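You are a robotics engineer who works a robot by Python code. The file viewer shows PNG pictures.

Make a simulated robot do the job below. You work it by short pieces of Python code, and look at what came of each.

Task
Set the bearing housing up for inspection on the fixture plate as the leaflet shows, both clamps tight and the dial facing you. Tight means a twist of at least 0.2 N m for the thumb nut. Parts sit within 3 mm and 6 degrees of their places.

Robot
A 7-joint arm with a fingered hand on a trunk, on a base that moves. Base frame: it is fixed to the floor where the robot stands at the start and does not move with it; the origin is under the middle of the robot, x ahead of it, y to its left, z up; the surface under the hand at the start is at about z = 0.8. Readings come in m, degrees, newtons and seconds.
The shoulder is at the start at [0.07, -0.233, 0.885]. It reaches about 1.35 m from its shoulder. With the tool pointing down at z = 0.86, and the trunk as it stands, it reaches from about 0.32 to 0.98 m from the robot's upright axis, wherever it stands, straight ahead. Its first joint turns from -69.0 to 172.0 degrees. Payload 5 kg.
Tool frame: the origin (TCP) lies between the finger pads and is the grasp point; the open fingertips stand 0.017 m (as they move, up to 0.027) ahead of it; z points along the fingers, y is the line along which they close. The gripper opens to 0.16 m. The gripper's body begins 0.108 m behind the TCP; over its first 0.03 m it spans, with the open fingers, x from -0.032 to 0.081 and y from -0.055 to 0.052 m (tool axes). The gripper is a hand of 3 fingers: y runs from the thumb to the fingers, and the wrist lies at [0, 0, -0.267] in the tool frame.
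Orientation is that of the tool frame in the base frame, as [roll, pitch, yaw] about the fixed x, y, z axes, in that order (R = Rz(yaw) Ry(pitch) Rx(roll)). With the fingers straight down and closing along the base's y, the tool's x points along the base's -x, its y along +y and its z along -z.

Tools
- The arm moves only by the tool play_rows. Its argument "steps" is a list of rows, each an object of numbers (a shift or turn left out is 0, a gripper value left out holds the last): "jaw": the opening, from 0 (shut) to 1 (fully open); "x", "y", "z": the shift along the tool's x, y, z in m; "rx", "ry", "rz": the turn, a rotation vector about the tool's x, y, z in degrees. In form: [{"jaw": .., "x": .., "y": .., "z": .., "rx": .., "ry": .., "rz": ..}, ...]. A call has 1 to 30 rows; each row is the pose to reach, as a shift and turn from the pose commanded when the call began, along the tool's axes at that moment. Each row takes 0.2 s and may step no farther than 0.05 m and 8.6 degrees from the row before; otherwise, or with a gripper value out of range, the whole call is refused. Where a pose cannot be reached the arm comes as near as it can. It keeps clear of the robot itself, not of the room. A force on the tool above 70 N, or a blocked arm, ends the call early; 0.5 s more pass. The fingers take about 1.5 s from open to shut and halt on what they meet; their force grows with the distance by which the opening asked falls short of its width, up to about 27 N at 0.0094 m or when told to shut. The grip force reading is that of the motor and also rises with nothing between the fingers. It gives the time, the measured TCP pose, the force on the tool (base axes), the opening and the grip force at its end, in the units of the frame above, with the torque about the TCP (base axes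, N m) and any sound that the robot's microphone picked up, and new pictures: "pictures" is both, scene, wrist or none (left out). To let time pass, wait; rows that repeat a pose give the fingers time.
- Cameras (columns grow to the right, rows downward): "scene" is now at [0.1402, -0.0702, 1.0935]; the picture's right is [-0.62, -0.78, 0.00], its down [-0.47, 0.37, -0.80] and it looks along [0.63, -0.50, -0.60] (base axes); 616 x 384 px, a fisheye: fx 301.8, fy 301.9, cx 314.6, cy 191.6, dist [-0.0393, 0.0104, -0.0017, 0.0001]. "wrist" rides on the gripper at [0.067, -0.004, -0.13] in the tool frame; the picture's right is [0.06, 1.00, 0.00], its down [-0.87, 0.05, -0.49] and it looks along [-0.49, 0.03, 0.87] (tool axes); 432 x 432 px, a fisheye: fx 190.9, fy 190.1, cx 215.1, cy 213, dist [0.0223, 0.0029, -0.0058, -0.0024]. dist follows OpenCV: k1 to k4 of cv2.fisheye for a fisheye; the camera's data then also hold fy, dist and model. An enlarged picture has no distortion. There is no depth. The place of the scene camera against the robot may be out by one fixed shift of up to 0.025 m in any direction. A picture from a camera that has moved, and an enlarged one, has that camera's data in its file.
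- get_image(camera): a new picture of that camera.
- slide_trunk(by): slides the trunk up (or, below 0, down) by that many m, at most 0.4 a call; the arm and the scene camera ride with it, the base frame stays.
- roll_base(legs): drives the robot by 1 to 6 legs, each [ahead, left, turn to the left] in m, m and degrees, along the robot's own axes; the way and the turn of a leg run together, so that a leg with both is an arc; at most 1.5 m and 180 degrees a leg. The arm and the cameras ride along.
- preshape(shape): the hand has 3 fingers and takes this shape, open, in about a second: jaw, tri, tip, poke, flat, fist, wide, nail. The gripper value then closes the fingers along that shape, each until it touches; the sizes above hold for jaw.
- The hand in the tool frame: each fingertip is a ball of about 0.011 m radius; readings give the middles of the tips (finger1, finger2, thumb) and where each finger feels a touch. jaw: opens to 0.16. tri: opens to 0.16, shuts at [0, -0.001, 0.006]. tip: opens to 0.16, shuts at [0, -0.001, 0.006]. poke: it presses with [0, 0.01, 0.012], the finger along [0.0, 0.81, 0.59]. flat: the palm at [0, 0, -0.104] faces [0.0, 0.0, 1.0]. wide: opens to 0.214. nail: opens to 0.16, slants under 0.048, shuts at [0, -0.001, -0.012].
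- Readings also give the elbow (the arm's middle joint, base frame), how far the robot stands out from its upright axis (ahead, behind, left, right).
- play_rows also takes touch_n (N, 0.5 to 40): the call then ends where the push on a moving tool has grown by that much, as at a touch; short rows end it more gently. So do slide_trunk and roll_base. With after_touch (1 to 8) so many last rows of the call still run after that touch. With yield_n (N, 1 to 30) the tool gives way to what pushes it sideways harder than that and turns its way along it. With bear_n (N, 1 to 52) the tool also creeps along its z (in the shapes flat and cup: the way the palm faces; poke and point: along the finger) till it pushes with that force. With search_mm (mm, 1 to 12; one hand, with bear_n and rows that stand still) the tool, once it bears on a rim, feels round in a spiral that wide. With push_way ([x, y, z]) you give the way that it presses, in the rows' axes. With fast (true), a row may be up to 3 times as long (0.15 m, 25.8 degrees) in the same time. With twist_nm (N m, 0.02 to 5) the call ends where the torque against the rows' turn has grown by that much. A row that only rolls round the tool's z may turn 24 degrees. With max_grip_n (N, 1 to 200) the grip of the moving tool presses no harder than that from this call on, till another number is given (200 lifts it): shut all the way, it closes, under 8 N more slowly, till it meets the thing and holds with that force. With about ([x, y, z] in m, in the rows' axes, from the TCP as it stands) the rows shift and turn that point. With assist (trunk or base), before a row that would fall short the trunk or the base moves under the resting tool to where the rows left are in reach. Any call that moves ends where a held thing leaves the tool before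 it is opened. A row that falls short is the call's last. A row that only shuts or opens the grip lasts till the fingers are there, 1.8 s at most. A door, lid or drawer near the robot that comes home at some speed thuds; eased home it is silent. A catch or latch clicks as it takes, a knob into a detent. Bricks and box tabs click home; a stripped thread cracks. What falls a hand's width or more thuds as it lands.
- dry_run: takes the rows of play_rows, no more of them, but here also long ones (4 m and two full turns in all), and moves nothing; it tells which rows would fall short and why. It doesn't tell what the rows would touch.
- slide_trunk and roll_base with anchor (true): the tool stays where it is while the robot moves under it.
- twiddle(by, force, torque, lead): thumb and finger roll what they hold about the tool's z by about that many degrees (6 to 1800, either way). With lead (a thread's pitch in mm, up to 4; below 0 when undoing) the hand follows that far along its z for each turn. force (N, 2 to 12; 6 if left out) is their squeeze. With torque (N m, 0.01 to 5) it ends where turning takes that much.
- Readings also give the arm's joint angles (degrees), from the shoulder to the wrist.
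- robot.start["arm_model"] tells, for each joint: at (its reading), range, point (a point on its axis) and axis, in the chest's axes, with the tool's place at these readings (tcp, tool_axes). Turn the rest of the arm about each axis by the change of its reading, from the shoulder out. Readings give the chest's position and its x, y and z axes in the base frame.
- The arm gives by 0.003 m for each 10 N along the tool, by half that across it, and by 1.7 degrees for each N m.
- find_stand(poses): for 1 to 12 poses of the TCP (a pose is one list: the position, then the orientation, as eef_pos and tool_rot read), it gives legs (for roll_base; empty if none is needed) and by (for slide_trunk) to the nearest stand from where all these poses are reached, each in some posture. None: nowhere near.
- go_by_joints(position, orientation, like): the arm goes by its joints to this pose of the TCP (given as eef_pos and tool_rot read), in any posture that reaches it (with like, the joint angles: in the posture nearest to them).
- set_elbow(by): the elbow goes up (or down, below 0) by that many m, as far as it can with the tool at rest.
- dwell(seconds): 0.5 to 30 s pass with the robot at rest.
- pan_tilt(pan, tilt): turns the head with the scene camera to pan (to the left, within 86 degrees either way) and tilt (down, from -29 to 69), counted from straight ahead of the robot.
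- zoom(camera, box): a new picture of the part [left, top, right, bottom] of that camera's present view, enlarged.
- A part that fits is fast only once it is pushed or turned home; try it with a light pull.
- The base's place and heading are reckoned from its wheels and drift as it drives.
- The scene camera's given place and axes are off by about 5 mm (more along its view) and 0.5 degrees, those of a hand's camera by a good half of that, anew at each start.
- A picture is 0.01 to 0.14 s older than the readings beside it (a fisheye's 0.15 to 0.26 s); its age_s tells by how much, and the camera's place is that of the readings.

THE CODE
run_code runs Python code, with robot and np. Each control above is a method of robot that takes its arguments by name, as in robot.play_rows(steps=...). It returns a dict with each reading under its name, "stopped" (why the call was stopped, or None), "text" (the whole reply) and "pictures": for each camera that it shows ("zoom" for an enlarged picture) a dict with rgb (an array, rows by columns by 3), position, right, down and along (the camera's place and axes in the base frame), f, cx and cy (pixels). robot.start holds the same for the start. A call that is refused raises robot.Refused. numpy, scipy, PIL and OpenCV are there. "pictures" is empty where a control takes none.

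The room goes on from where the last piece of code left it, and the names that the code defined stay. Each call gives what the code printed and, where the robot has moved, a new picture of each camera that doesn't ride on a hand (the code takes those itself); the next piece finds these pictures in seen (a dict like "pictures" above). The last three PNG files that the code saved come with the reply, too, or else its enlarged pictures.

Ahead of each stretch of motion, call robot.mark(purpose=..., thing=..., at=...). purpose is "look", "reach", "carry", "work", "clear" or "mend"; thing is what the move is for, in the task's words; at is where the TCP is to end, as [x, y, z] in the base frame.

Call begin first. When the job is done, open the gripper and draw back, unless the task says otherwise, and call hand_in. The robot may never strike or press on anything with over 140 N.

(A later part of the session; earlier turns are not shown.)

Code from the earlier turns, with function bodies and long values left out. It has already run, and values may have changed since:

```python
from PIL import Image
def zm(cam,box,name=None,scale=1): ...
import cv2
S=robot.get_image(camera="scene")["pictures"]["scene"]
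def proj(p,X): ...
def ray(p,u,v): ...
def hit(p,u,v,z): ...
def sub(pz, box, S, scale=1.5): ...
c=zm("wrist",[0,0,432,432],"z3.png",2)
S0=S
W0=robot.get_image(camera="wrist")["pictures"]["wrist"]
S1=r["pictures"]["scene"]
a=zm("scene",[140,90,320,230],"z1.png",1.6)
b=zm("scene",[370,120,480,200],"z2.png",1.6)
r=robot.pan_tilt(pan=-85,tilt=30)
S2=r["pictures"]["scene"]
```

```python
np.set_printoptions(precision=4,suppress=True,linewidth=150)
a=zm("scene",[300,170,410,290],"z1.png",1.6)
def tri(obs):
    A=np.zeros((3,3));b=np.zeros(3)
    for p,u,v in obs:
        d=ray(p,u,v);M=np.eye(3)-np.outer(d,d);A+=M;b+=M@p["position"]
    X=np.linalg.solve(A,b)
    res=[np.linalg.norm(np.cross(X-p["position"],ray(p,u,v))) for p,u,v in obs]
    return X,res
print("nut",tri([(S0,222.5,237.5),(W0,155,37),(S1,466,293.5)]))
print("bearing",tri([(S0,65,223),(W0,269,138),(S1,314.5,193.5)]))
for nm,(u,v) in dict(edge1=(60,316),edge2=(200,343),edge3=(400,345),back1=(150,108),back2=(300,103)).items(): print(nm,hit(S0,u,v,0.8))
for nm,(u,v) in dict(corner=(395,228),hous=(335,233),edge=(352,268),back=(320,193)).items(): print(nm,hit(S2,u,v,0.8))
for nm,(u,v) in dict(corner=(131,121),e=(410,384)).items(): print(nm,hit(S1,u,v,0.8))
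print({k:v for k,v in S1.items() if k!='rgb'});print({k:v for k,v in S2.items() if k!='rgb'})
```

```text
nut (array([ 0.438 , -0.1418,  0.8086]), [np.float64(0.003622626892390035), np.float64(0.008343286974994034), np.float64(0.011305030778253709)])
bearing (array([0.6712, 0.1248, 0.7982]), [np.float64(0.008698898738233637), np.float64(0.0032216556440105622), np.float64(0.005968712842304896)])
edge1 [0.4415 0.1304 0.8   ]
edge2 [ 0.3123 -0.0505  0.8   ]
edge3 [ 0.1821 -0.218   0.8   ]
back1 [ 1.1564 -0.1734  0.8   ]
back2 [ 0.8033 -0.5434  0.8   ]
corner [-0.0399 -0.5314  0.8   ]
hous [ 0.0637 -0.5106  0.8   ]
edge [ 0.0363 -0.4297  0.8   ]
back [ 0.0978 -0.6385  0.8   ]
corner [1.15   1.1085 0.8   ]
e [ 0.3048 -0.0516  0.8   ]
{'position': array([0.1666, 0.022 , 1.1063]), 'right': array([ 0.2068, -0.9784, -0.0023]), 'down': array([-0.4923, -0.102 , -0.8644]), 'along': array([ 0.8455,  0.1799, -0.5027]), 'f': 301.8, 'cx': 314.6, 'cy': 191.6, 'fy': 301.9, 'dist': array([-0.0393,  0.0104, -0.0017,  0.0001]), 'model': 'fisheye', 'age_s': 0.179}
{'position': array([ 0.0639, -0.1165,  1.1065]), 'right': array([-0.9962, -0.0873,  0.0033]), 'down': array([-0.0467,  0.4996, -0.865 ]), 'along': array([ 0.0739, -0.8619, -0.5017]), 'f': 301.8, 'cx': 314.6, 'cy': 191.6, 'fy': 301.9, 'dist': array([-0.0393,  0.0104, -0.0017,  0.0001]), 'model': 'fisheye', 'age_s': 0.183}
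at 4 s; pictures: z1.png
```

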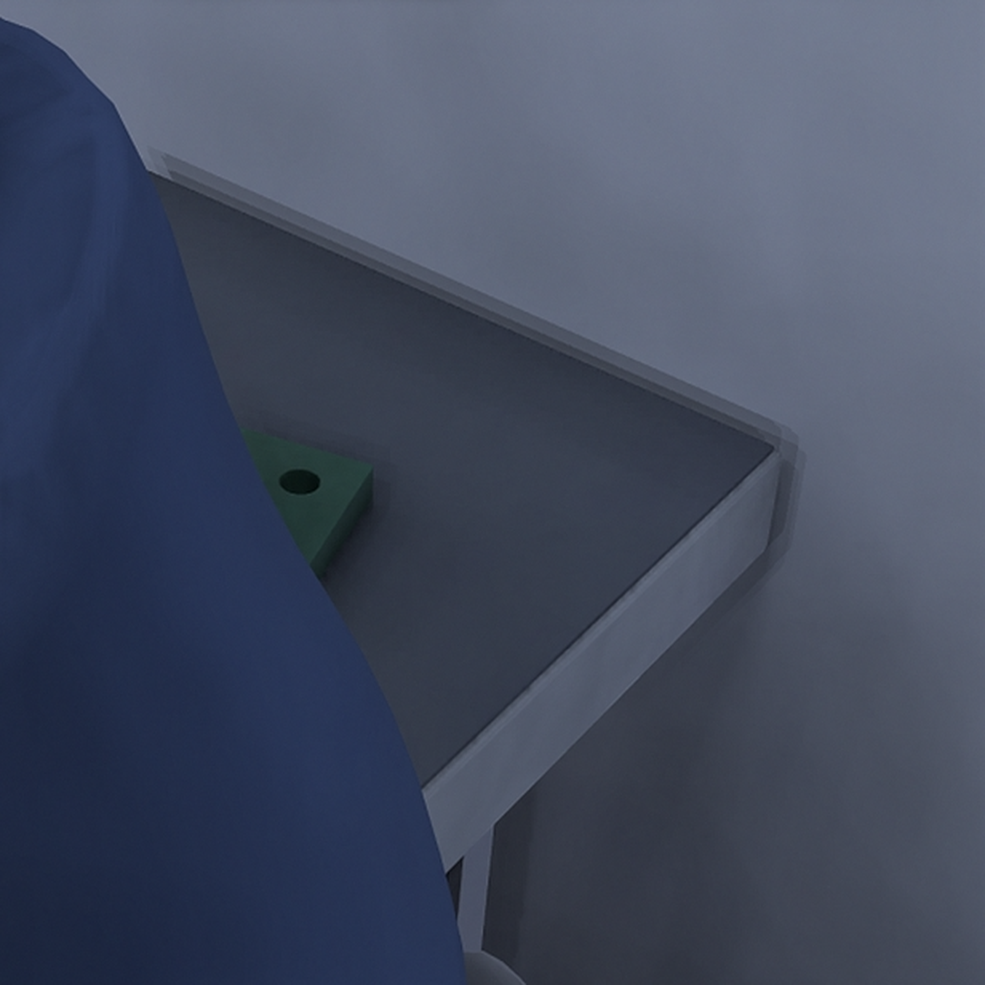

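```python
Wp=zm("wrist",[160,10,300,150],"z1.png",2.2)
Wr=zm("wrist",[125,80,245,200],"z2.png",2.2)
Wb=zm("wrist",[60,170,210,290],"z3.png",2.2)
items=dict(plug=(173,11),nut1=(155,37),bearing=(269,138),blue1=(162,106),blue2=(179.5,119),red1=(197,132),red2=(215,146),yel1=(184,149),yel2=(202,163),wash1=(96,56),wash2=(126,82),dial=(110,130),bar=(141,237),nut2=(159,256),nut3=(182,249),bridge=(76,200),plate=(230,72))
th=np.radians(-36.2)
Rt=np.array([[np.cos(th),np.sin(th),0],[-np.sin(th),np.cos(th),0],[0,0,1]])
for k,(u,v) in items.items():
    X=hit(W0,u,v,0.81); print(k,X,Rt@X)
for k,(u,v) in dict(c1=(216.5,20.5),c2=(290,79),c3=(246,126),c4=(170,70),e1=(215,2),e2=(330,102),e3=(385,200)).items():
    X=hit(W0,u,v,0.81 if k[0]=='c' else 0.8); print(k,X,Rt@X)
```

```text
plug [ 0.3633 -0.1148  0.81  ] [0.361  0.1219 0.81  ]
nut1 [ 0.4355 -0.1499  0.81  ] [0.44   0.1363 0.81  ]
bearing [0.6687 0.1244 0.81  ] [0.4662 0.4953 0.81  ]
blue1 [ 0.6085 -0.1247  0.81  ] [0.5647 0.2587 0.81  ]
blue2 [ 0.6394 -0.0835  0.81  ] [0.5653 0.3102 0.81  ]
red1 [ 0.6688 -0.0427  0.81  ] [0.5649 0.3606 0.81  ]
red2 [0.6997 0.0002 0.81  ] [0.5645 0.4134 0.81  ]
yel1 [ 0.7101 -0.0718  0.81  ] [0.6154 0.3615 0.81  ]
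yel2 [ 0.7427 -0.0282  0.81  ] [0.616  0.4159 0.81  ]
wash1 [ 0.4575 -0.3039  0.81  ] [0.5487 0.025  0.81  ]
wash2 [ 0.5436 -0.2147  0.81  ] [0.5654 0.1478 0.81  ]
dial [ 0.6587 -0.2612  0.81  ] [0.6858 0.1783 0.81  ]
bar [ 0.9759 -0.2093  0.81  ] [0.9111 0.4075 0.81  ]
nut2 [ 1.0484 -0.1595  0.81  ] [0.9402 0.4905 0.81  ]
nut3 [ 1.0109 -0.0821  0.81  ] [0.8643 0.5308 0.81  ]
bridge [ 0.858  -0.4202  0.81  ] [0.9405 0.1676 0.81  ]
plate [0.5253 0.0219 0.81  ] [0.411  0.3279 0.81  ]
c1 [ 0.3942 -0.0154  0.81  ] [0.3272 0.2203 0.81  ]
c2 [0.5195 0.1586 0.81  ] [0.3256 0.4348 0.81  ]
c3 [0.647  0.0672 0.81  ] [0.4824 0.4363 0.81  ]
c4 [ 0.5237 -0.1094  0.81  ] [0.4872 0.2211 0.81  ]
e1 [ 0.3299 -0.0227  0.8   ] [0.2796 0.1765 0.8   ]
e2 [0.5481 0.2773 0.8   ] [0.2785 0.5475 0.8   ]
e3 [0.7937 0.6052 0.8   ] [0.2831 0.9572 0.8   ]
at 4 s; pictures: z1.png, z2.png, z3.png
```

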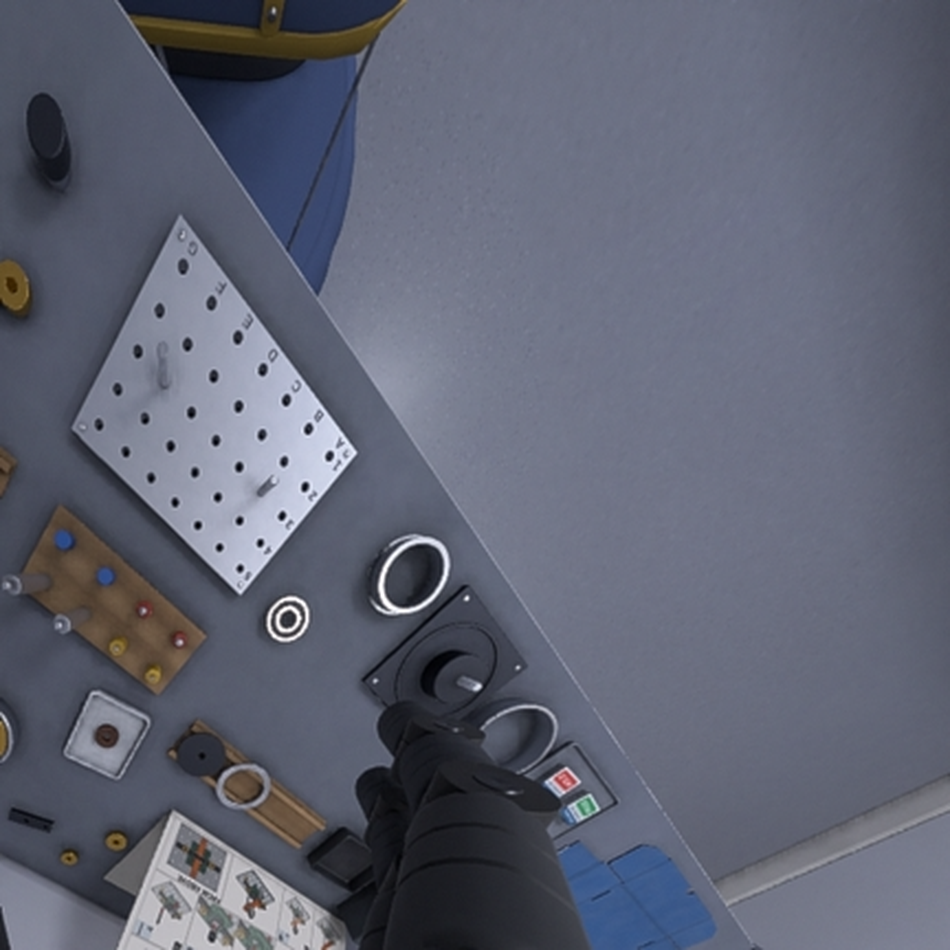

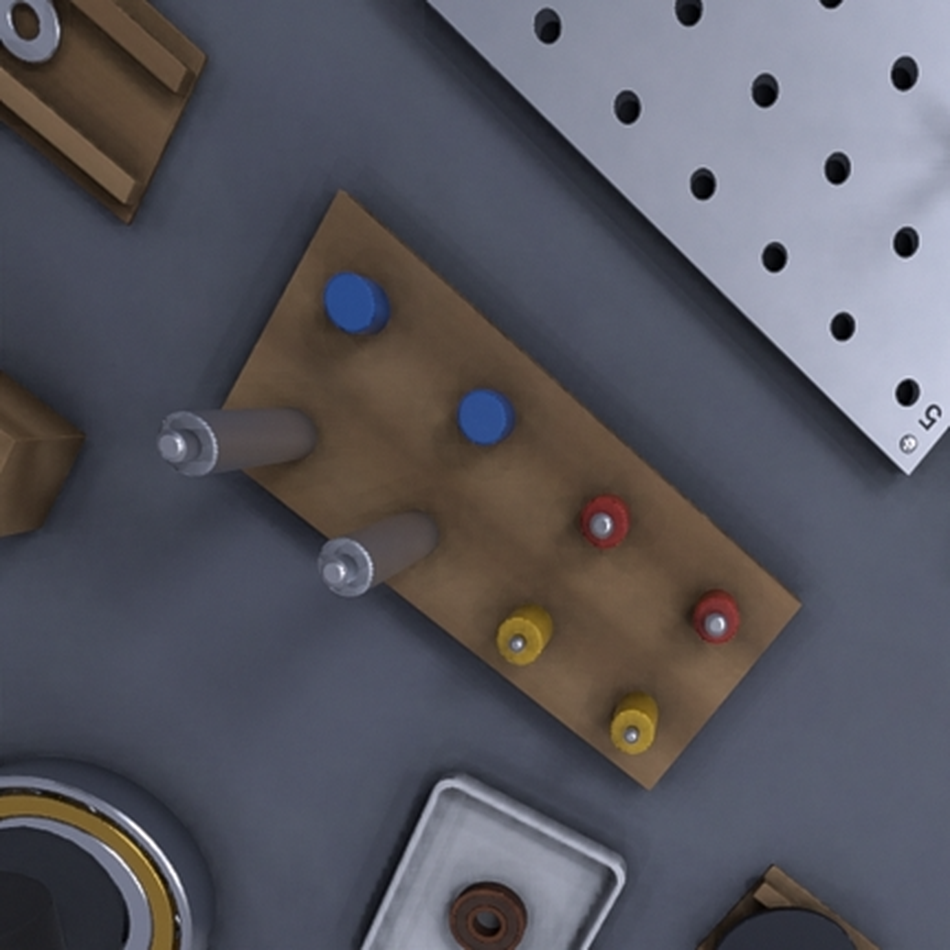

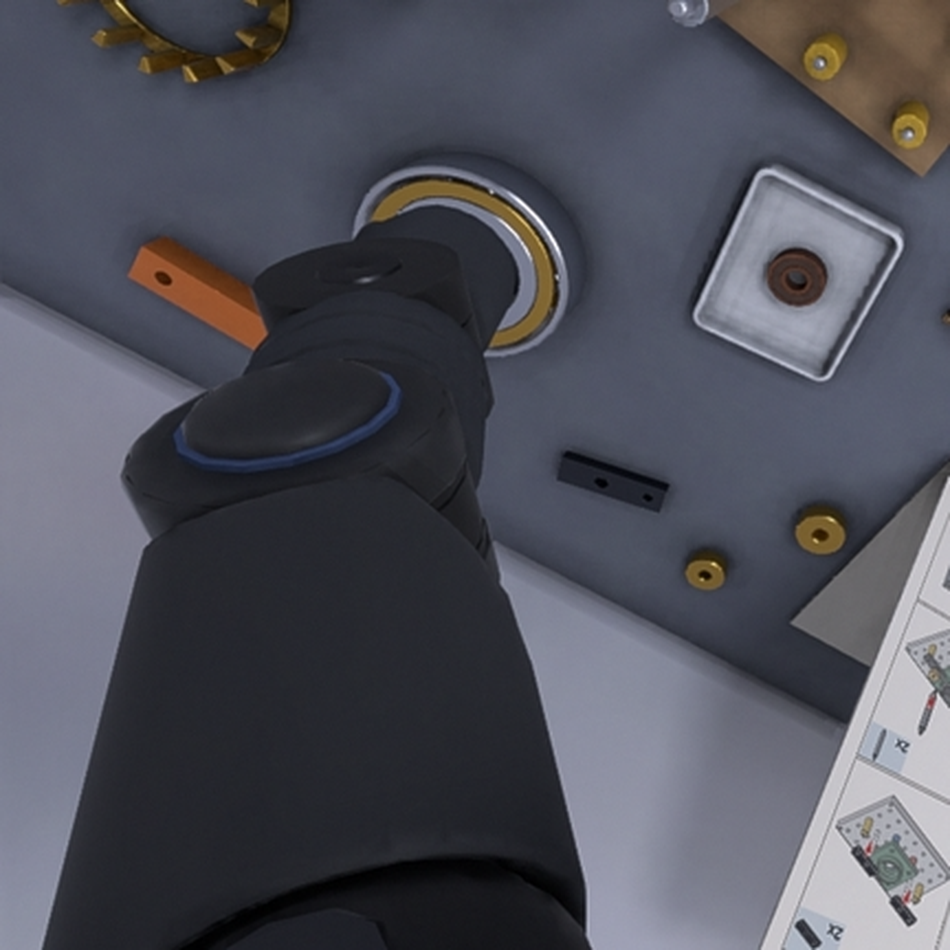

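```python
from scipy.spatial.transform import Rotation as Rot
from scipy.optimize import least_squares
AM=robot.start["arm_model"]
P0=np.array(AM["point"]);A0=np.array(AM["axis"]);A0=A0/np.linalg.norm(A0,axis=1,keepdims=True);Q0=np.array(AM["at"]);RNG=np.array(AM["range"])
T0p=np.array(AM["tcp"]);T0R=np.array(AM["tool_axes"]).T
def rodr(a,t):
    K=np.array([[0,-a[2],a[1]],[a[2],0,-a[0]],[-a[1],a[0],0]]);return np.eye(3)+np.sin(t)*K+(1-np.cos(t))*K@K
def fk(q,full=False):
    R=np.eye(3);t=np.zeros(3);pts=[];axs=[]
    for i in range(7):
        pts.append(R@P0[i]+t);axs.append(R@A0[i])
        Ri=rodr(A0[i],np.radians(q[i]-Q0[i]))
        t=t+R@(P0[i]-Ri@P0[i]);R=R@Ri
    if full: return R@T0p+t,R@T0R,np.array(pts),np.array(axs)
    return R@T0p+t,R@T0R
print(fk(Q0))
print(np.linalg.norm(P0[3]-P0[1]),np.linalg.norm(P0[5]-P0[3]))
def Rdown(yaw):  # tool down; yaw = heading of the direction -x_tool (deg)
    return Rot.from_euler('z',yaw,degrees=True).as_matrix()@np.diag([-1.,1,-1])
def ik(p,R,q0,it=80,center=0.0):
    q=np.array(q0,float)
    mid=RNG.mean(1);half=(RNG[:,1]-RNG[:,0])/2
    for k in range(it):
        pp,RR,pts,axs=fk(q,True)
        e=np.r_[p-pp,0.3*Rot.from_matrix(R@RR.T).as_rotvec()]
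        J=np.vstack([np.cross(axs,pp-pts).T,0.3*axs.T])
        w=np.ones(7)
        for rep in range(2):
            Jw=J*w
            Jp=Jw.T@np.linalg.inv(Jw@Jw.T+1e-4*np.eye(6))
            g=-center*((q-mid)/half)**5
            dq=w*(Jp@e+(np.eye(7)-Jp@Jw)@g)
            bad=((q<=RNG[:,0]+1e-6)&(dq<0))|((q>=RNG[:,1]-1e-6)&(dq>0))
            if not bad.any():break
            w[bad]=0
        n=np.abs(dq).max()
        if n>0.3:dq*=0.3/n
        q=np.clip(q+np.degrees(dq),RNG[:,0],RNG[:,1])
        if np.linalg.norm(e)<2e-4 and n<1e-3:break
    pp,RR,pts,axs=fk(q,True)
    err=np.linalg.norm(np.r_[p-pp,0.3*Rot.from_matrix(R@RR.T).as_rotvec()])
    return q,err,pts
def T2B(X): return Rt.T@np.array(X,float)
import time
t=time.time()
for nm,X in dict(plate=(0.41,0.33,0.83),blue=(0.565,0.26,0.83),nut2=(0.94,0.49,0.81),bar=(0.91,0.41,0.81),bridge=(0.94,0.15,0.81),hous=(0.37,-0.33,0.81),plug=(0.36,0.12,0.82)).items():
  for h in (0.884,1.05,1.25):
    out=[]
    for yaw in (-126,-81,-36,9,54):
        q,e,pts=ik(T2B(X)-np.array([0,0,h]),Rdown(yaw),Q0,center=0.1)
        out.append("%s"%("ok" if e<1e-3 else "%.3f"%e))
        if yaw==-36: qq=q.round();el=pts[3]+[0,0,h]
    print(nm,h,out,qq,el)
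print(time.time()-t)
```

```text
(array([0.6862, 0.005 , 0.2467]), array([[-1.    ,  0.0003,  0.0059],
       [ 0.0003,  1.    , -0.0025],
       [-0.0059, -0.0025, -1.    ]]))
0.5629441002444203 0.4460425652334091
plate 0.884 ['0.222', '0.046', 'ok', 'ok', 'ok'] [ 136.   22. -103.  123.  -69.   38.  140.] [ 0.4436 -0.4038  1.2664]
plate 1.05 ['0.236', '0.136', 'ok', 'ok', 'ok'] [ 123.   19. -108.  129.  -66.   20.  145.] [ 0.528  -0.383   1.3364]
plate 1.25 ['0.202', '0.046', 'ok', 'ok', 'ok'] [ 103.   17. -114.  126.  -67.   -1.  142.] [ 0.6044 -0.3582  1.3605]
blue 0.884 ['0.144', 'ok', 'ok', 'ok', 'ok'] [ 139.   33. -115.  119.  -73.   37.  119.] [ 0.399  -0.5064  1.2473]
blue 1.05 ['0.155', 'ok', 'ok', 'ok', 'ok'] [ 124.   34. -115.  125.  -70.   20.  124.] [ 0.4779 -0.5181  1.308 ]
blue 1.25 ['0.134', 'ok', 'ok', 'ok', 'ok'] [ 103.   34. -115.  122.  -69.   -0.  122.] [ 0.544  -0.5159  1.3435]
nut2 0.884 ['0.022', '0.022', '0.023', '0.023', '0.044'] [ 119.    1. -147.   40.  -73.   61.   69.] [ 0.5743 -0.2182  1.1285]
nut2 1.05 ['ok', 'ok', 'ok', 'ok', 'ok'] [ 107.    4. -135.   38.  -76.   45.   69.] [ 0.612  -0.2425  1.1911]
nut2 1.25 ['ok', 'ok', 'ok', 'ok', 'ok'] [  92.    5. -122.   32.  -74.   28.   66.] [ 0.6295 -0.25    1.249 ]
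bar 0.884 ['ok', 'ok', 'ok', 'ok', 'ok'] [ 123.   11. -137.   56.  -78.   48.   72.] [ 0.5454 -0.3175  1.1689]
bar 1.05 ['ok', 'ok', 'ok', 'ok', 'ok'] [ 112.   18. -125.   62.  -75.   31.   78.] [ 0.5793 -0.3768  1.2335]
bar 1.25 ['ok', 'ok', 'ok', 'ok', 'ok'] [  95.   20. -116.   59.  -72.   16.   77.] [ 0.6054 -0.3921  1.285 ]
bridge 0.884 ['ok', 'ok', 'ok', 'ok', 'ok'] [ 132.   37. -134.   79.  -82.   35.   67.] [ 0.426  -0.5491  1.1805]
bridge 1.05 ['ok', 'ok', 'ok', 'ok', 'ok'] [ 118.   44. -125.   84.  -78.   21.   72.] [ 0.453  -0.598   1.2348]
bridge 1.25 ['ok', 'ok', 'ok', 'ok', 'ok'] [  97.   46. -114.   82.  -72.    8.   72.] [ 0.4785 -0.6136  1.2919]
hous 0.884 ['0.283', '0.269', '0.269', '0.269', '0.269'] [ 170.   55. -147.  144.  -84.   57.   99.] [ 0.1557 -0.6799  1.2141]
hous 1.05 ['0.312', '0.297', '0.297', '0.298', '0.298'] [ 170.   67. -147.  144.  -84.   50.  100.] [ 0.1382 -0.7415  1.2792]
hous 1.25 ['0.415', '0.405', '0.405', '0.405', '0.405'] [ 170.   81. -147.  144.  -84.   41.   99.] [ 0.1173 -0.7822  1.3578]
plug 0.884 ['0.319', '0.133', '0.029', '0.029', '0.026'] [ 170.   25. -134.  144.  -33.   47.  148.] [ 0.1812 -0.4469  1.3926]
plug 1.05 ['0.248', '0.190', '0.067', '0.078', '0.067'] [ 156.    7. -147.  144.  -19.   26.  149.] [ 0.3251 -0.2776  1.5492]
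plug 1.25 ['0.184', '0.168', '0.061', '0.040', '0.061'] [ 125.    2. -147.  144.  -25.   -9.  148.] [ 0.5446 -0.2336  1.549 ]
7.317581415176392
at 4 s; pictures: none, as the robot has not moved
```

```python
r=robot.pan_tilt(pan=-3,tilt=34)
S3=r["pictures"]["scene"]
def boxat(p,X,half):
    c=proj(p,X)[0]; H,W=p["rgb"].shape[:2]
    u=min(max(c[0],half),W-half); v=min(max(c[1],half),H-half)
    return [int(round(u-half)),int(round(v-half)),int(round(u+half)),int(round(v+half))]
Sp=zm("scene",boxat(S3,[0.525,0.022,0.81],90),"z1.png",1.6)
Sr=zm("scene",boxat(S3,[0.67,-0.08,0.84],60),"z2.png",1.6)
print(Sp["f"],Sr["f"])
```

```text
926.6 1451.3
at 6 s; pictures: scene, z1.png, z2.png
```

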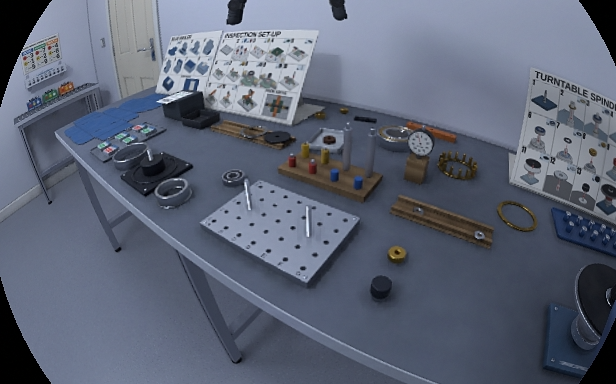

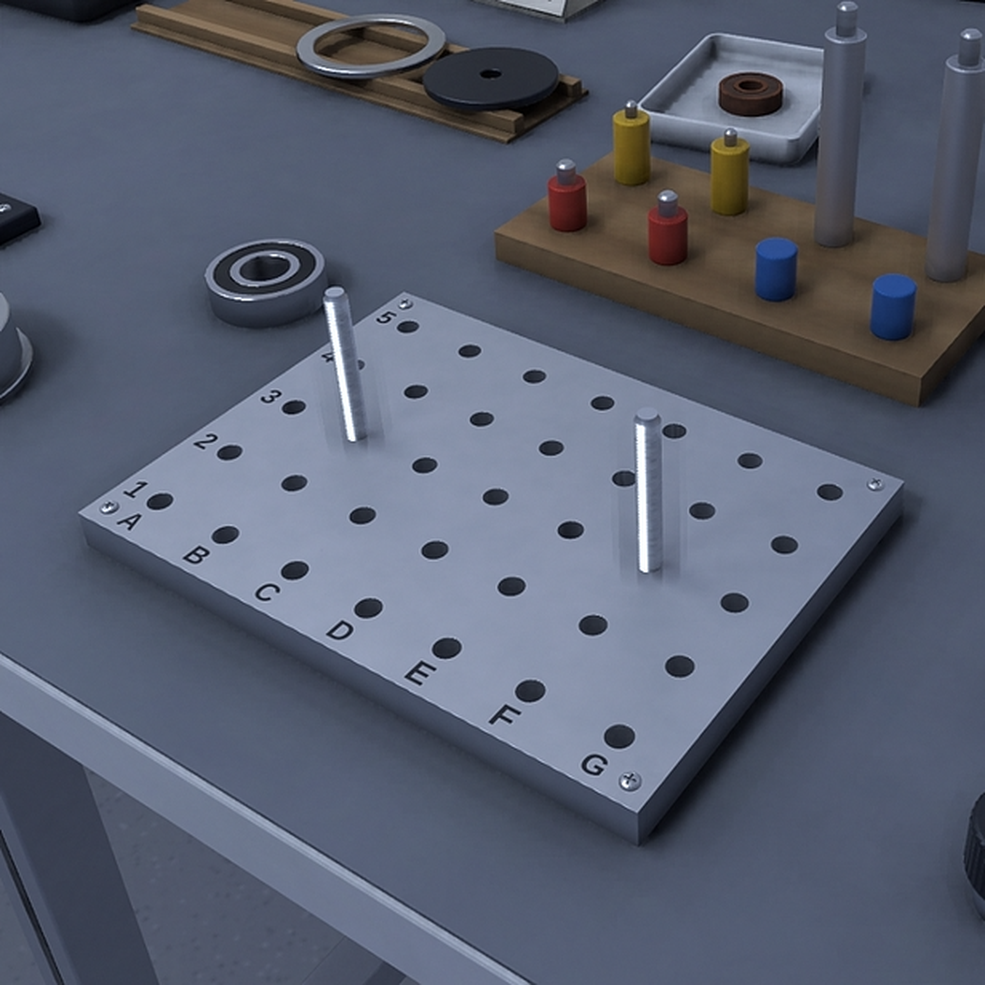

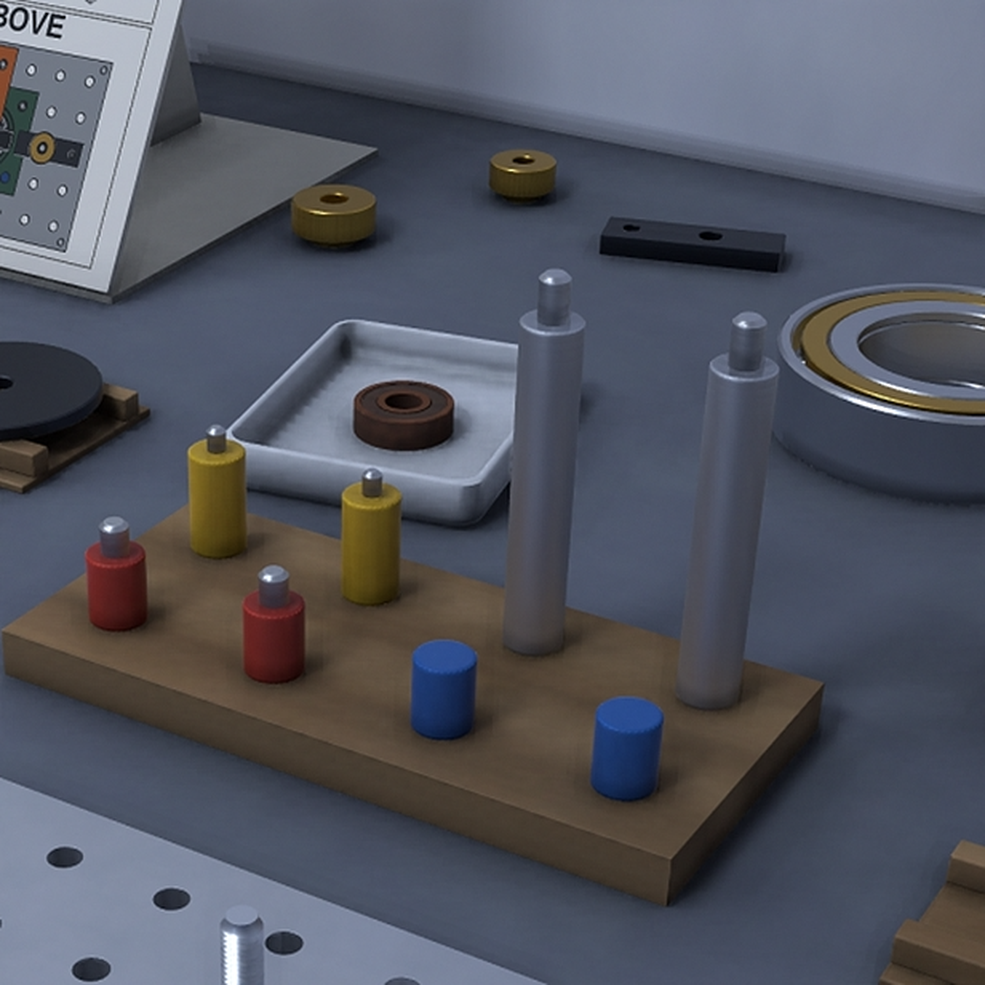

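```python
from scipy import ndimage as ndi
def gray(p): 
    if "gray" not in p: p["gray"]=cv2.cvtColor(p["rgb"],cv2.COLOR_RGB2GRAY).astype(np.float32)
    return p["gray"]
def samp(img,uv,order=1):
    return ndi.map_coordinates(img,[uv[:,1],uv[:,0]],order=order,mode='nearest')
def holes_H(p,H,rad=0.135,skip=((1,2),(5,2))):
    # H maps grid (i,j) -> px ; returns refined px centres, radii (grid units)
    g=gray(p);out={}
    for i in range(7):
        for j in range(5):
            if (i,j) in skip: continue
            c=np.array([i,j],float);ok=True
            for it in range(3):
                an=np.linspace(0,2*np.pi,48,endpoint=False);rr=np.linspace(0.3*rad,1.9*rad,49)
                G=c+rr[None,:,None]*np.stack([np.cos(an),np.sin(an)],1)[:,None,:]
                uv=H(G.reshape(-1,2))
                if uv.min()<1 or uv[:,0].max()>g.shape[1]-2 or uv[:,1].max()>g.shape[0]-2: ok=False;break
                v=samp(g,uv).reshape(48,49)
                d=ndi.gaussian_filter1d(v,1.5,axis=1,order=1)
                k=np.clip(d.argmax(1),1,47);a=np.arange(48)
                off=(d[a,k-1]-d[a,k+1])/(2*(d[a,k-1]-2*d[a,k]+d[a,k+1])-1e-9)
                r=rr[0]+(k+np.clip(off,-1,1))*(rr[1]-rr[0])
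                pts=c+r[:,None]*np.stack([np.cos(an),np.sin(an)],1)
                s=least_squares(lambda x:np.hypot(*(pts-x[:2]).T)-x[2],[c[0],c[1],rad],loss='cauchy',f_scale=0.006)
                c=s.x[:2]
                if np.hypot(*(c-[i,j]))>0.25: ok=False;break
            if not ok: continue
            inl=np.mean(np.abs(s.fun)<0.015)
            con=np.median(v[:,-5:])-np.median(v[:,:5])
            if inl>0.85 and con>20 and abs(s.x[2]/rad-1)<0.2: out[(i,j)]=(H(c[None])[0],s.x[2])
    return out
def homog(pairs):
    Hm,_=cv2.findHomography(np.array([a for a,b in pairs],float),np.array([b for a,b in pairs],float))
    return lambda G: cv2.perspectiveTransform(np.array(G,float)[None],Hm)[0]
hs=holes_H(Sp,homog([((0,0),(160/1.6,501/1.6)),((6,0),(619/1.6,736/1.6)),((6,4),(829/1.6,492/1.6)),((0,4),(408/1.6,327/1.6))]))
print(len(hs),np.median([v[1] for v in hs.values()]))
hw0=holes_H(Wp,homog([((0,0),(330/2.2,456/2.2)),((6,0),(183/2.2,266/2.2)),((6,4),(99/2.2,425/2.2)),((0,4),(240/2.2,569/2.2))]))
print(len(hw0))
def pnp(p,h):
    G=np.array([[k[0],k[1],0] for k in h],float);uv=np.array([v[0] for v in h.values()])
    K=np.array([[p["f"],0,p["cx"]],[0,p["f"],p["cy"]],[0,0,1]])
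    ok,rv,tv=cv2.solvePnP(G-[3,2,0],uv,K,None)
    Rc=np.array([p["right"],p["down"],p["along"]]).T
    R=Rc@cv2.Rodrigues(rv)[0];t=Rc@tv[:,0]
    e=cv2.projectPoints(G-[3,2,0],rv,tv,K,None)[0][:,0]-uv
    return R,t,np.sqrt((e**2).mean())
for p,h in ((Sp,hs),(Wp,hw0)):
    R,t,e=pnp(p,h);print(R,t,e,p["position"]+0.03*t)
```

```text
31 0.13802988559926574
11
[[-0.5851  0.8109 -0.0061]
 [-0.8109 -0.5851  0.0038]
 [-0.0004  0.0072  1.    ]] [ 12.3918   1.3166 -10.292 ] 0.035105890144763764 [0.5377 0.0318 0.7895]
[[-0.5904  0.8072 -0.0015]
 [-0.8071 -0.5903 -0.0101]
 [-0.009  -0.0047  0.9999]] [ -3.5515   0.9166 -14.7216] 0.059965731205482216 [0.5206 0.0234 0.8136]
at 6 s; pictures: none, as the robot has not moved
```

```python
PITCH=0.030
def camR(p): return np.array([p["right"],p["down"],p["along"]]).T
def ortho(M):
    U,_,Vt=np.linalg.svd(M);return U@Vt
def mkT(R,t):
    T=np.eye(4);T[:3,:3]=R;T[:3,3]=t;return T
def camT(p): return mkT(ortho(camR(p)),p["position"])
def setT(p,T):
    q=dict(p);q["position"]=T[:3,3].copy();q["right"],q["down"],q["along"]=T[:3,0].copy(),T[:3,1].copy(),T[:3,2].copy();return q
def holeP(i,j): return np.array([(j-2)*PITCH,(3-i)*PITCH,0.0])
def HP(name): return holeP("ABCDEFG".index(name[0]),int(name[1])-1)
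def pnpP(views):  # list of (pic,holes) sharing one physical pose; returns camera pose in plate frame
    G=[];n=[]
    for p,h in views:
        for k,v in h.items():
            G.append(holeP(*k));n.append([(v[0][0]-p["cx"])/p["f"],(v[0][1]-p["cy"])/p["f"]])
    G=np.array(G);n=np.array(n)
    ok,rv,tv=cv2.solvePnP(G,n,np.eye(3),None)
    def f(x):
        c=Rot.from_rotvec(x[:3]).apply(G)+x[3:]
        d=np.c_[n,np.ones(len(n))];d/=np.linalg.norm(d,axis=1,keepdims=True)
        return (np.cross(c,d)*1000).ravel()
    s=least_squares(f,np.r_[rv[:,0],tv[:,0]],loss='soft_l1',f_scale=0.05)
    return np.linalg.inv(mkT(Rot.from_rotvec(s.x[:3]).as_matrix(),s.x[3:])),np.sqrt((s.fun**2).mean()*3),len(G)
def gridH(q): return lambda G: proj(q,np.c_[(G[:,1]-2)*PITCH,(3-G[:,0])*PITCH,np.zeros(len(G))])
def findholes(p,Tguess):
    return holes_H(p,gridH(setT(p,Tguess)))
TS3,e,n=pnpP([(Sp,hs)]);print(TS3,e,n)
TW0,e,n=pnpP([(Wp,hw0)])
Wp2=zm("wrist",boxat(W0,[0.5206,0.0234,0.8136],42));Wp3=zm("wrist",boxat(W0,[0.56,0.04,0.8136],36))
vs=[(q,findholes(q,TW0)) for q in (Wp,Wp2,Wp3,Wr)];print([len(v[1]) for v in vs])
TW0,e,n=pnpP(vs);print(TW0,e,n)
# edge fitting
def circ(c,r,cam,arc="full",n=40,R=None):
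    R=np.eye(3) if R is None else R
    c=np.array(c,float);d=R.T@(cam-c);a0=np.arctan2(d[1],d[0]);D=np.hypot(d[0],d[1]);h=np.arccos(min(r/max(D,1e-9),1))
    if arc=="full": a=a0+np.linspace(0,2*np.pi,n,endpoint=False)
    elif arc=="near": a=a0+np.linspace(-h,h,n//2)*0.9
    else: a=a0+np.pi+np.linspace(-(np.pi-h),np.pi-h,n//2)*0.9
    return c+r*np.c_[np.cos(a),np.sin(a),0*a]@R.T,np.c_[-np.sin(a),np.cos(a),0*a]@R.T
def sil(c,r,z0,z1,cam,n=10,R=None):
    R=np.eye(3) if R is None else R
    c=np.array(c,float);d=R.T@(cam-c);a0=np.arctan2(d[1],d[0]);D=np.hypot(d[0],d[1]);h=np.arccos(min(r/max(D,1e-9),1))
    z=np.linspace(z0,z1,n);P=[np.c_[np.full(n,r*np.cos(a0+s*h)),np.full(n,r*np.sin(a0+s*h)),z] for s in (-1,1)]
    return c+np.vstack(P)@R.T,np.tile(R[:,2],(2*n,1))
def seg(a,b,n=12):
    a=np.array(a,float);b=np.array(b,float);t=np.linspace(0.08,0.92,n)[:,None]
    return a+t*(b-a),np.tile((b-a)/np.linalg.norm(b-a),(n,1))
def cat(L): return np.vstack([l[0] for l in L]),np.vstack([l[1] for l in L])
def fimg(p):
    if "fl" not in p: p["fl"]=[ndi.gaussian_filter(np.sqrt(p["rgb"][:,:,k].astype(np.float32)+4)*20,0.7) for k in range(3)]
    return p["fl"]
def fit(views,model,x0,ws=(8,5,3,2),prior=None,ming=1.5,verbose=True):
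    x=np.array(x0,float);x00=x.copy()
    for w in ws:
        tg=[]
        for p in views:
            P,Tn=cat(model(x,p["position"]));uv=proj(p,P);t=proj(p,P+1e-4*Tn)-uv
            t/=np.linalg.norm(t,axis=1,keepdims=True)+1e-12;nn=np.c_[-t[:,1],t[:,0]]
            s=np.arange(-w-1,w+1.01,0.25);U=uv[:,None]+s[None,:,None]*nn[:,None]
            g=0
            for ch in fimg(p):
                v=sum(samp(ch,(U+o*t[:,None]).reshape(-1,2)) for o in (-1,0,1)).reshape(len(P),-1)/3
                g=g+(ndi.gaussian_filter1d(v,1.5,axis=1,order=1)*4)**2
            g=np.sqrt(g/3);ismax=np.zeros_like(g,bool);ismax[:,1:-1]=(g[:,1:-1]>=g[:,:-2])&(g[:,1:-1]>g[:,2:])
            sc=np.where(ismax,np.sqrt(g)*np.exp(-0.5*(s/(0.9*w))**2),0);k=np.clip(sc.argmax(1),1,len(s)-2);a=np.arange(len(P))
            off=(g[a,k-1]-g[a,k+1])/(2*(g[a,k-1]-2*g[a,k]+g[a,k+1])-1e-9)
            d=s[k]+0.25*np.clip(off,-1,1);H_,W_=p["rgb"].shape[:2]
            ok=(sc[a,k]>0)&(g[a,k]>ming)&(uv[:,0]>2)&(uv[:,1]>2)&(uv[:,0]<W_-3)&(uv[:,1]<H_-3)
            if "mask" in p: ok&=p["mask"](P,uv)
            tg.append((uv+d[:,None]*nn,nn,ok))
        def f(y):
            r=[(((proj(p,cat(model(y,p["position"]))[0])-T_)*nn).sum(1))*ok for p,(T_,nn,ok) in zip(views,tg)]
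            if prior is not None: r.append((y-x00)/np.array(prior)*0.3)
            return np.concatenate(r)
        sres=least_squares(f,x,loss='cauchy',f_scale=max(0.4,w/5),x_scale='jac',max_nfev=30);x=sres.x
    okall=np.concatenate([t[2] for t in tg]);r=sres.fun[:len(okall)]
    if verbose: print("  fit inl %.2f med %.2f"%(np.mean(okall&(np.abs(r)<1)),np.median(np.abs(r[okall])) if okall.any() else -1),x)
    return x
def show(items,name,size=900,crop=True):
    # items: list of (pic, Nx3 points)
    ims=[]
    for p,P in items:
        img=p["rgb"];uv=proj(p,P) if P is not None else np.zeros((0,2));H_,W_=img.shape[:2];x0=y0=0;L=max(H_,W_)
        if crop and len(uv):
            c=(uv.min(0)+uv.max(0))/2;L=int(min(max((uv.max(0)-uv.min(0)).max()*1.5,60),min(H_,W_)))
            x0=int(np.clip(c[0]-L/2,0,W_-L));y0=int(np.clip(c[1]-L/2,0,H_-L));img=img[y0:y0+L,x0:x0+L]
        sc=size/L;img=(255*(img/255.)**0.75).astype(np.uint8)
        im=cv2.resize(img,None,fx=sc,fy=sc,interpolation=cv2.INTER_CUBIC);cv=np.zeros((size,size,3),np.uint8);cv[:im.shape[0],:im.shape[1]]=im[:size,:size]
        for u,v in uv:
            if abs(u)<1e4 and abs(v)<1e4: cv2.circle(cv,(int(round((u-x0+0.5)*sc-0.5)),int(round((v-y0+0.5)*sc-0.5))),1,(0,255,0),-1)
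        ims.append(cv)
    Image.fromarray(np.hstack(ims)).save(name)
def showfit(views,model,x,name,size=700): show([(p,cat(model(x,p["position"]))[0]) for p in views],name,size)
qS=setT(Sr,TS3);qW=setT(Wr,TW0)
cl=dict(b1=((629,714),(353,303)),b2=((444,656),(485,417)),r1=((273,573),(600,523)),r2=((113,523),(715,623)),y1=((372,474),(517,643)),y2=((216,431),(631,734)),p1=((749,320),(172,444)),p2=((554,277),(334,571)))
for k,(a,b) in cl.items():
    X,res=tri([(qS,a[0]/1.6,a[1]/1.6),(qW,b[0]/2.2,b[1]/2.2)]);print(k,X,np.array(res))
X,res=tri([(qS,670/1.6,859/1.6),(qW,342/2.2,190/2.2)]);print("rack corner",X,res, hit(qS,668/1.6,905/1.6,-0.012))
```

```text
[[ 0.5415 -0.4798  0.6904 -0.2762]
 [-0.8407 -0.3041  0.448  -0.2494]
 [-0.005  -0.823  -0.568   0.3108]
 [ 0.      0.      0.      1.    ]] 0.025735783847151496 31
[11, 32, 24, 9]
[[-0.637   0.6702  0.3809  0.1001]
 [ 0.7709  0.5551  0.3125  0.0398]
 [-0.0019  0.4927 -0.8702  0.4415]
 [ 0.      0.      0.      1.    ]] 0.21026387949992079 76
b1 [ 0.1558 -0.0644  0.0194] [0.0007 0.0007]
b2 [ 0.1556 -0.0146  0.0196] [0.0006 0.0006]
r1 [0.1556 0.0344 0.0285] [0.0001 0.0001]
r2 [0.1557 0.0845 0.0287] [0.0001 0.0001]
y1 [0.2037 0.0348 0.0358] [0.0003 0.0003]
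y2 [0.2035 0.0845 0.0359] [0.0001 0.0001]
p1 [ 0.2036 -0.065   0.101 ] [0.0003 0.0003]
p2 [ 0.2037 -0.0151  0.101 ] [0. 0.]
rack corner [ 0.1342 -0.0873 -0.0006] [np.float64(0.0004142149902375768), np.float64(0.00041421499023759645)] [ 0.1327 -0.0891 -0.012 ]
at 6 s; pictures: 032_zoom.png, 033_zoom.png
```

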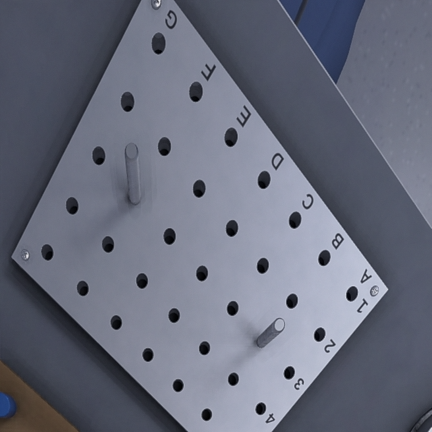

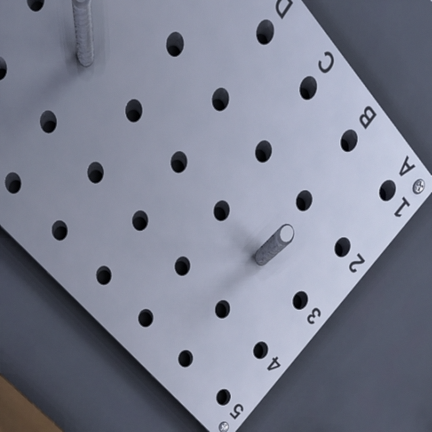

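```python
print([v[0]["f"] for v in vs])
for dl in (-0.5,-0.25,0,0.25,0.5):
    vv=[(dict(p,cx=p["cx"]+dl,cy=p["cy"]+dl),h) for p,h in vs]
    print(dl,pnpP(vv)[1],[round(pnpP([v])[1],3) for v in vv[:3]])
print(Wp2["position"],Wp["position"],W0["position"],Wp2["right"],Wp["right"])
```

```text
[163.4, 474.7, 660.5, 513.7]
-0.5 0.12390452881039535 [np.float64(0.118), np.float64(0.027), np.float64(0.014)]
-0.25 0.09600997558459332 [np.float64(0.115), np.float64(0.028), np.float64(0.015)]
0 0.21026387949992079 [np.float64(0.115), np.float64(0.032), np.float64(0.018)]
0.25 0.3535521774932515 [np.float64(0.116), np.float64(0.037), np.float64(0.021)]
0.5 0.5005525277740908 [np.float64(0.12), np.float64(0.044), np.float64(0.025)]
[ 0.6271 -0.0041  1.2553] [ 0.6271 -0.0041  1.2552] [ 0.6273 -0.0041  1.2553] [-0.0617  0.9981  0.0011] [-0.0617  0.9981  0.001 ]
at 6 s; pictures: none, as the robot has not moved
```

```python
zs=[zm("scene",boxat(S3,[0.5377,0.0318,0.7895],h)) for h in (170,130,90,55)]
vs2=[(q,findholes(q,TS3)) for q in zs];print([(v[0]["f"],len(v[1])) for v in vs2])
for dl in (-0.75,-0.5,-0.35,-0.25,0):
    vv=[(dict(p,cx=p["cx"]+dl,cy=p["cy"]+dl),h) for p,h in vs2]
    print(dl,pnpP(vv)[1])
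Image.fromarray(zs[-1]["rgb"]).save("z1.png")
```

```text
[(371.7, 20), (570.2, 32), (917.3, 31), (1590.3, 27)]
-0.75 0.24345075000620073
-0.5 0.13486420557494577
-0.35 0.08448087172650437
-0.25 0.07659372969066656
0 0.14850838883239215
at 6 s; pictures: z1.png
```

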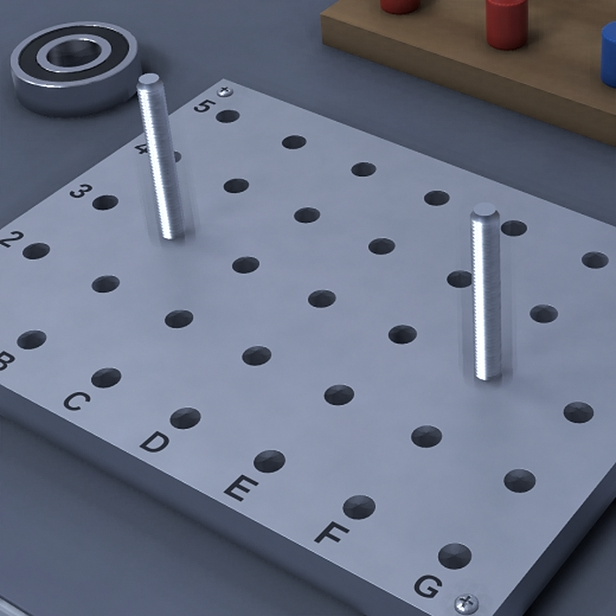

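```python
def zm(cam,box,name=None,scale=1):
    p=dict(robot.zoom(camera=cam,box=[float(b) for b in box])["pictures"]["zoom"]);p["cx"]-=0.4;p["cy"]-=0.4
    if name:
        im=Image.fromarray(p["rgb"])
        if scale!=1: im=im.resize((int(im.width*scale),int(im.height*scale)),Image.LANCZOS)
        im.save(name)
    return p
RAW=dict(scene=S3,wrist=W0)
def zat(cam,T,X,half,name=None,scale=1):
    # zoom on point X (plate frame) given camera pose T in plate frame; result has pose T
    p=zm(cam,boxat(setT(RAW[cam],T),X,half),name,scale);p["Trep"]=camT(p);return setT(p,T)
def zfov(cam,T,X,rad,name=None,scale=1):
    q=setT(RAW[cam],T);X=np.array(X,float);d=np.linalg.norm(X-T[:3,3])
    return zat(cam,T,X,max(int(q["f"]*rad/d),12),name,scale)
def locate(cam,T,pts=None):
    for it in range(2):
        V=[zfov(cam,T,X,r) for X,r in (pts or [([0,0,0],0.09),([0,0.05,0],0.06),([0,-0.05,0],0.06)])]
        vs=[(q,findholes(q,T)) for q in V]
        T2,e,n=pnpP(vs);mv=np.linalg.norm(T2[:3,3]-T[:3,3]);T=T2
        if mv<0.001:break
    print(cam,"located: rms mm %.3f n %d"%(e,n));return T,vs
TS3,vS=locate("scene",TS3);TW0,vW=locate("wrist",TW0)
print(TS3,TW0)
def pinmodel(z0=0.0):
    def m(x,cam):
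        c=np.array([x[0],x[1],0]);r,h=x[2],x[3]
        return [sil(c,r,z0+0.002,z0+h-0.002,cam),circ(c+[0,0,z0+h-0.0003],r-0.0002,cam,"far"),circ(c+[0,0,x[4]],r,cam,"near")]
    return m
PIN={}
for k,(X,h) in dict(b1=((0.1557,-0.065),0.02),b2=((0.1557,-0.015),0.02),r1=((0.1557,0.035),0.02),r2=((0.1557,0.085),0.02),y1=((0.2037,0.035),0.03),y2=((0.2037,0.085),0.03),p1=((0.2037,-0.065),0.09),p2=((0.2037,-0.015),0.09)).items():
    V=[zfov(c,T,[X[0],X[1],h/2],0.07) for c,T in (("scene",TS3),("wrist",TW0))]
    print(k,end="");x=fit(V,pinmodel(),[X[0],X[1],0.008,h,0]);PIN[k]=x
    if k in("b1","y1","p1"): showfit(V,pinmodel(),x,"f_%s.png"%k)
```

```text
scene located: rms mm 0.089 n 58
wrist located: rms mm 0.031 n 58
[[ 0.5417 -0.4798  0.6902 -0.276 ]
 [-0.8406 -0.3039  0.4485 -0.2493]
 [-0.0054 -0.8231 -0.5679  0.3109]
 [ 0.      0.      0.      1.    ]] [[-0.6373  0.6702  0.3805  0.1002]
 [ 0.7706  0.5565  0.3107  0.0404]
 [-0.0035  0.4912 -0.8711  0.4411]
 [ 0.      0.      0.      1.    ]]
b1  fit inl 0.97 med 0.21 [ 0.156  -0.065   0.0079  0.0202  0.0003]
b2  fit inl 0.96 med 0.25 [ 0.156  -0.015   0.0079  0.0202  0.0003]
r1  fit inl 0.90 med 0.31 [0.1561 0.035  0.0079 0.0199 0.0003]
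r2  fit inl 0.88 med 0.29 [0.1559 0.0849 0.008  0.02   0.0004]
y1  fit inl 0.88 med 0.21 [0.2042 0.0351 0.0079 0.03   0.    ]
y2  fit inl 0.87 med 0.30 [0.204  0.0849 0.0079 0.0302 0.0002]
p1  fit inl 0.78 med 0.30 [ 0.2042 -0.065   0.008   0.09   -0.0004]
p2  fit inl 0.81 med 0.29 [ 0.2041 -0.015   0.008   0.0901 -0.0004]
at 6 s; pictures: f_b1.png, f_y1.png, f_p1.png
```

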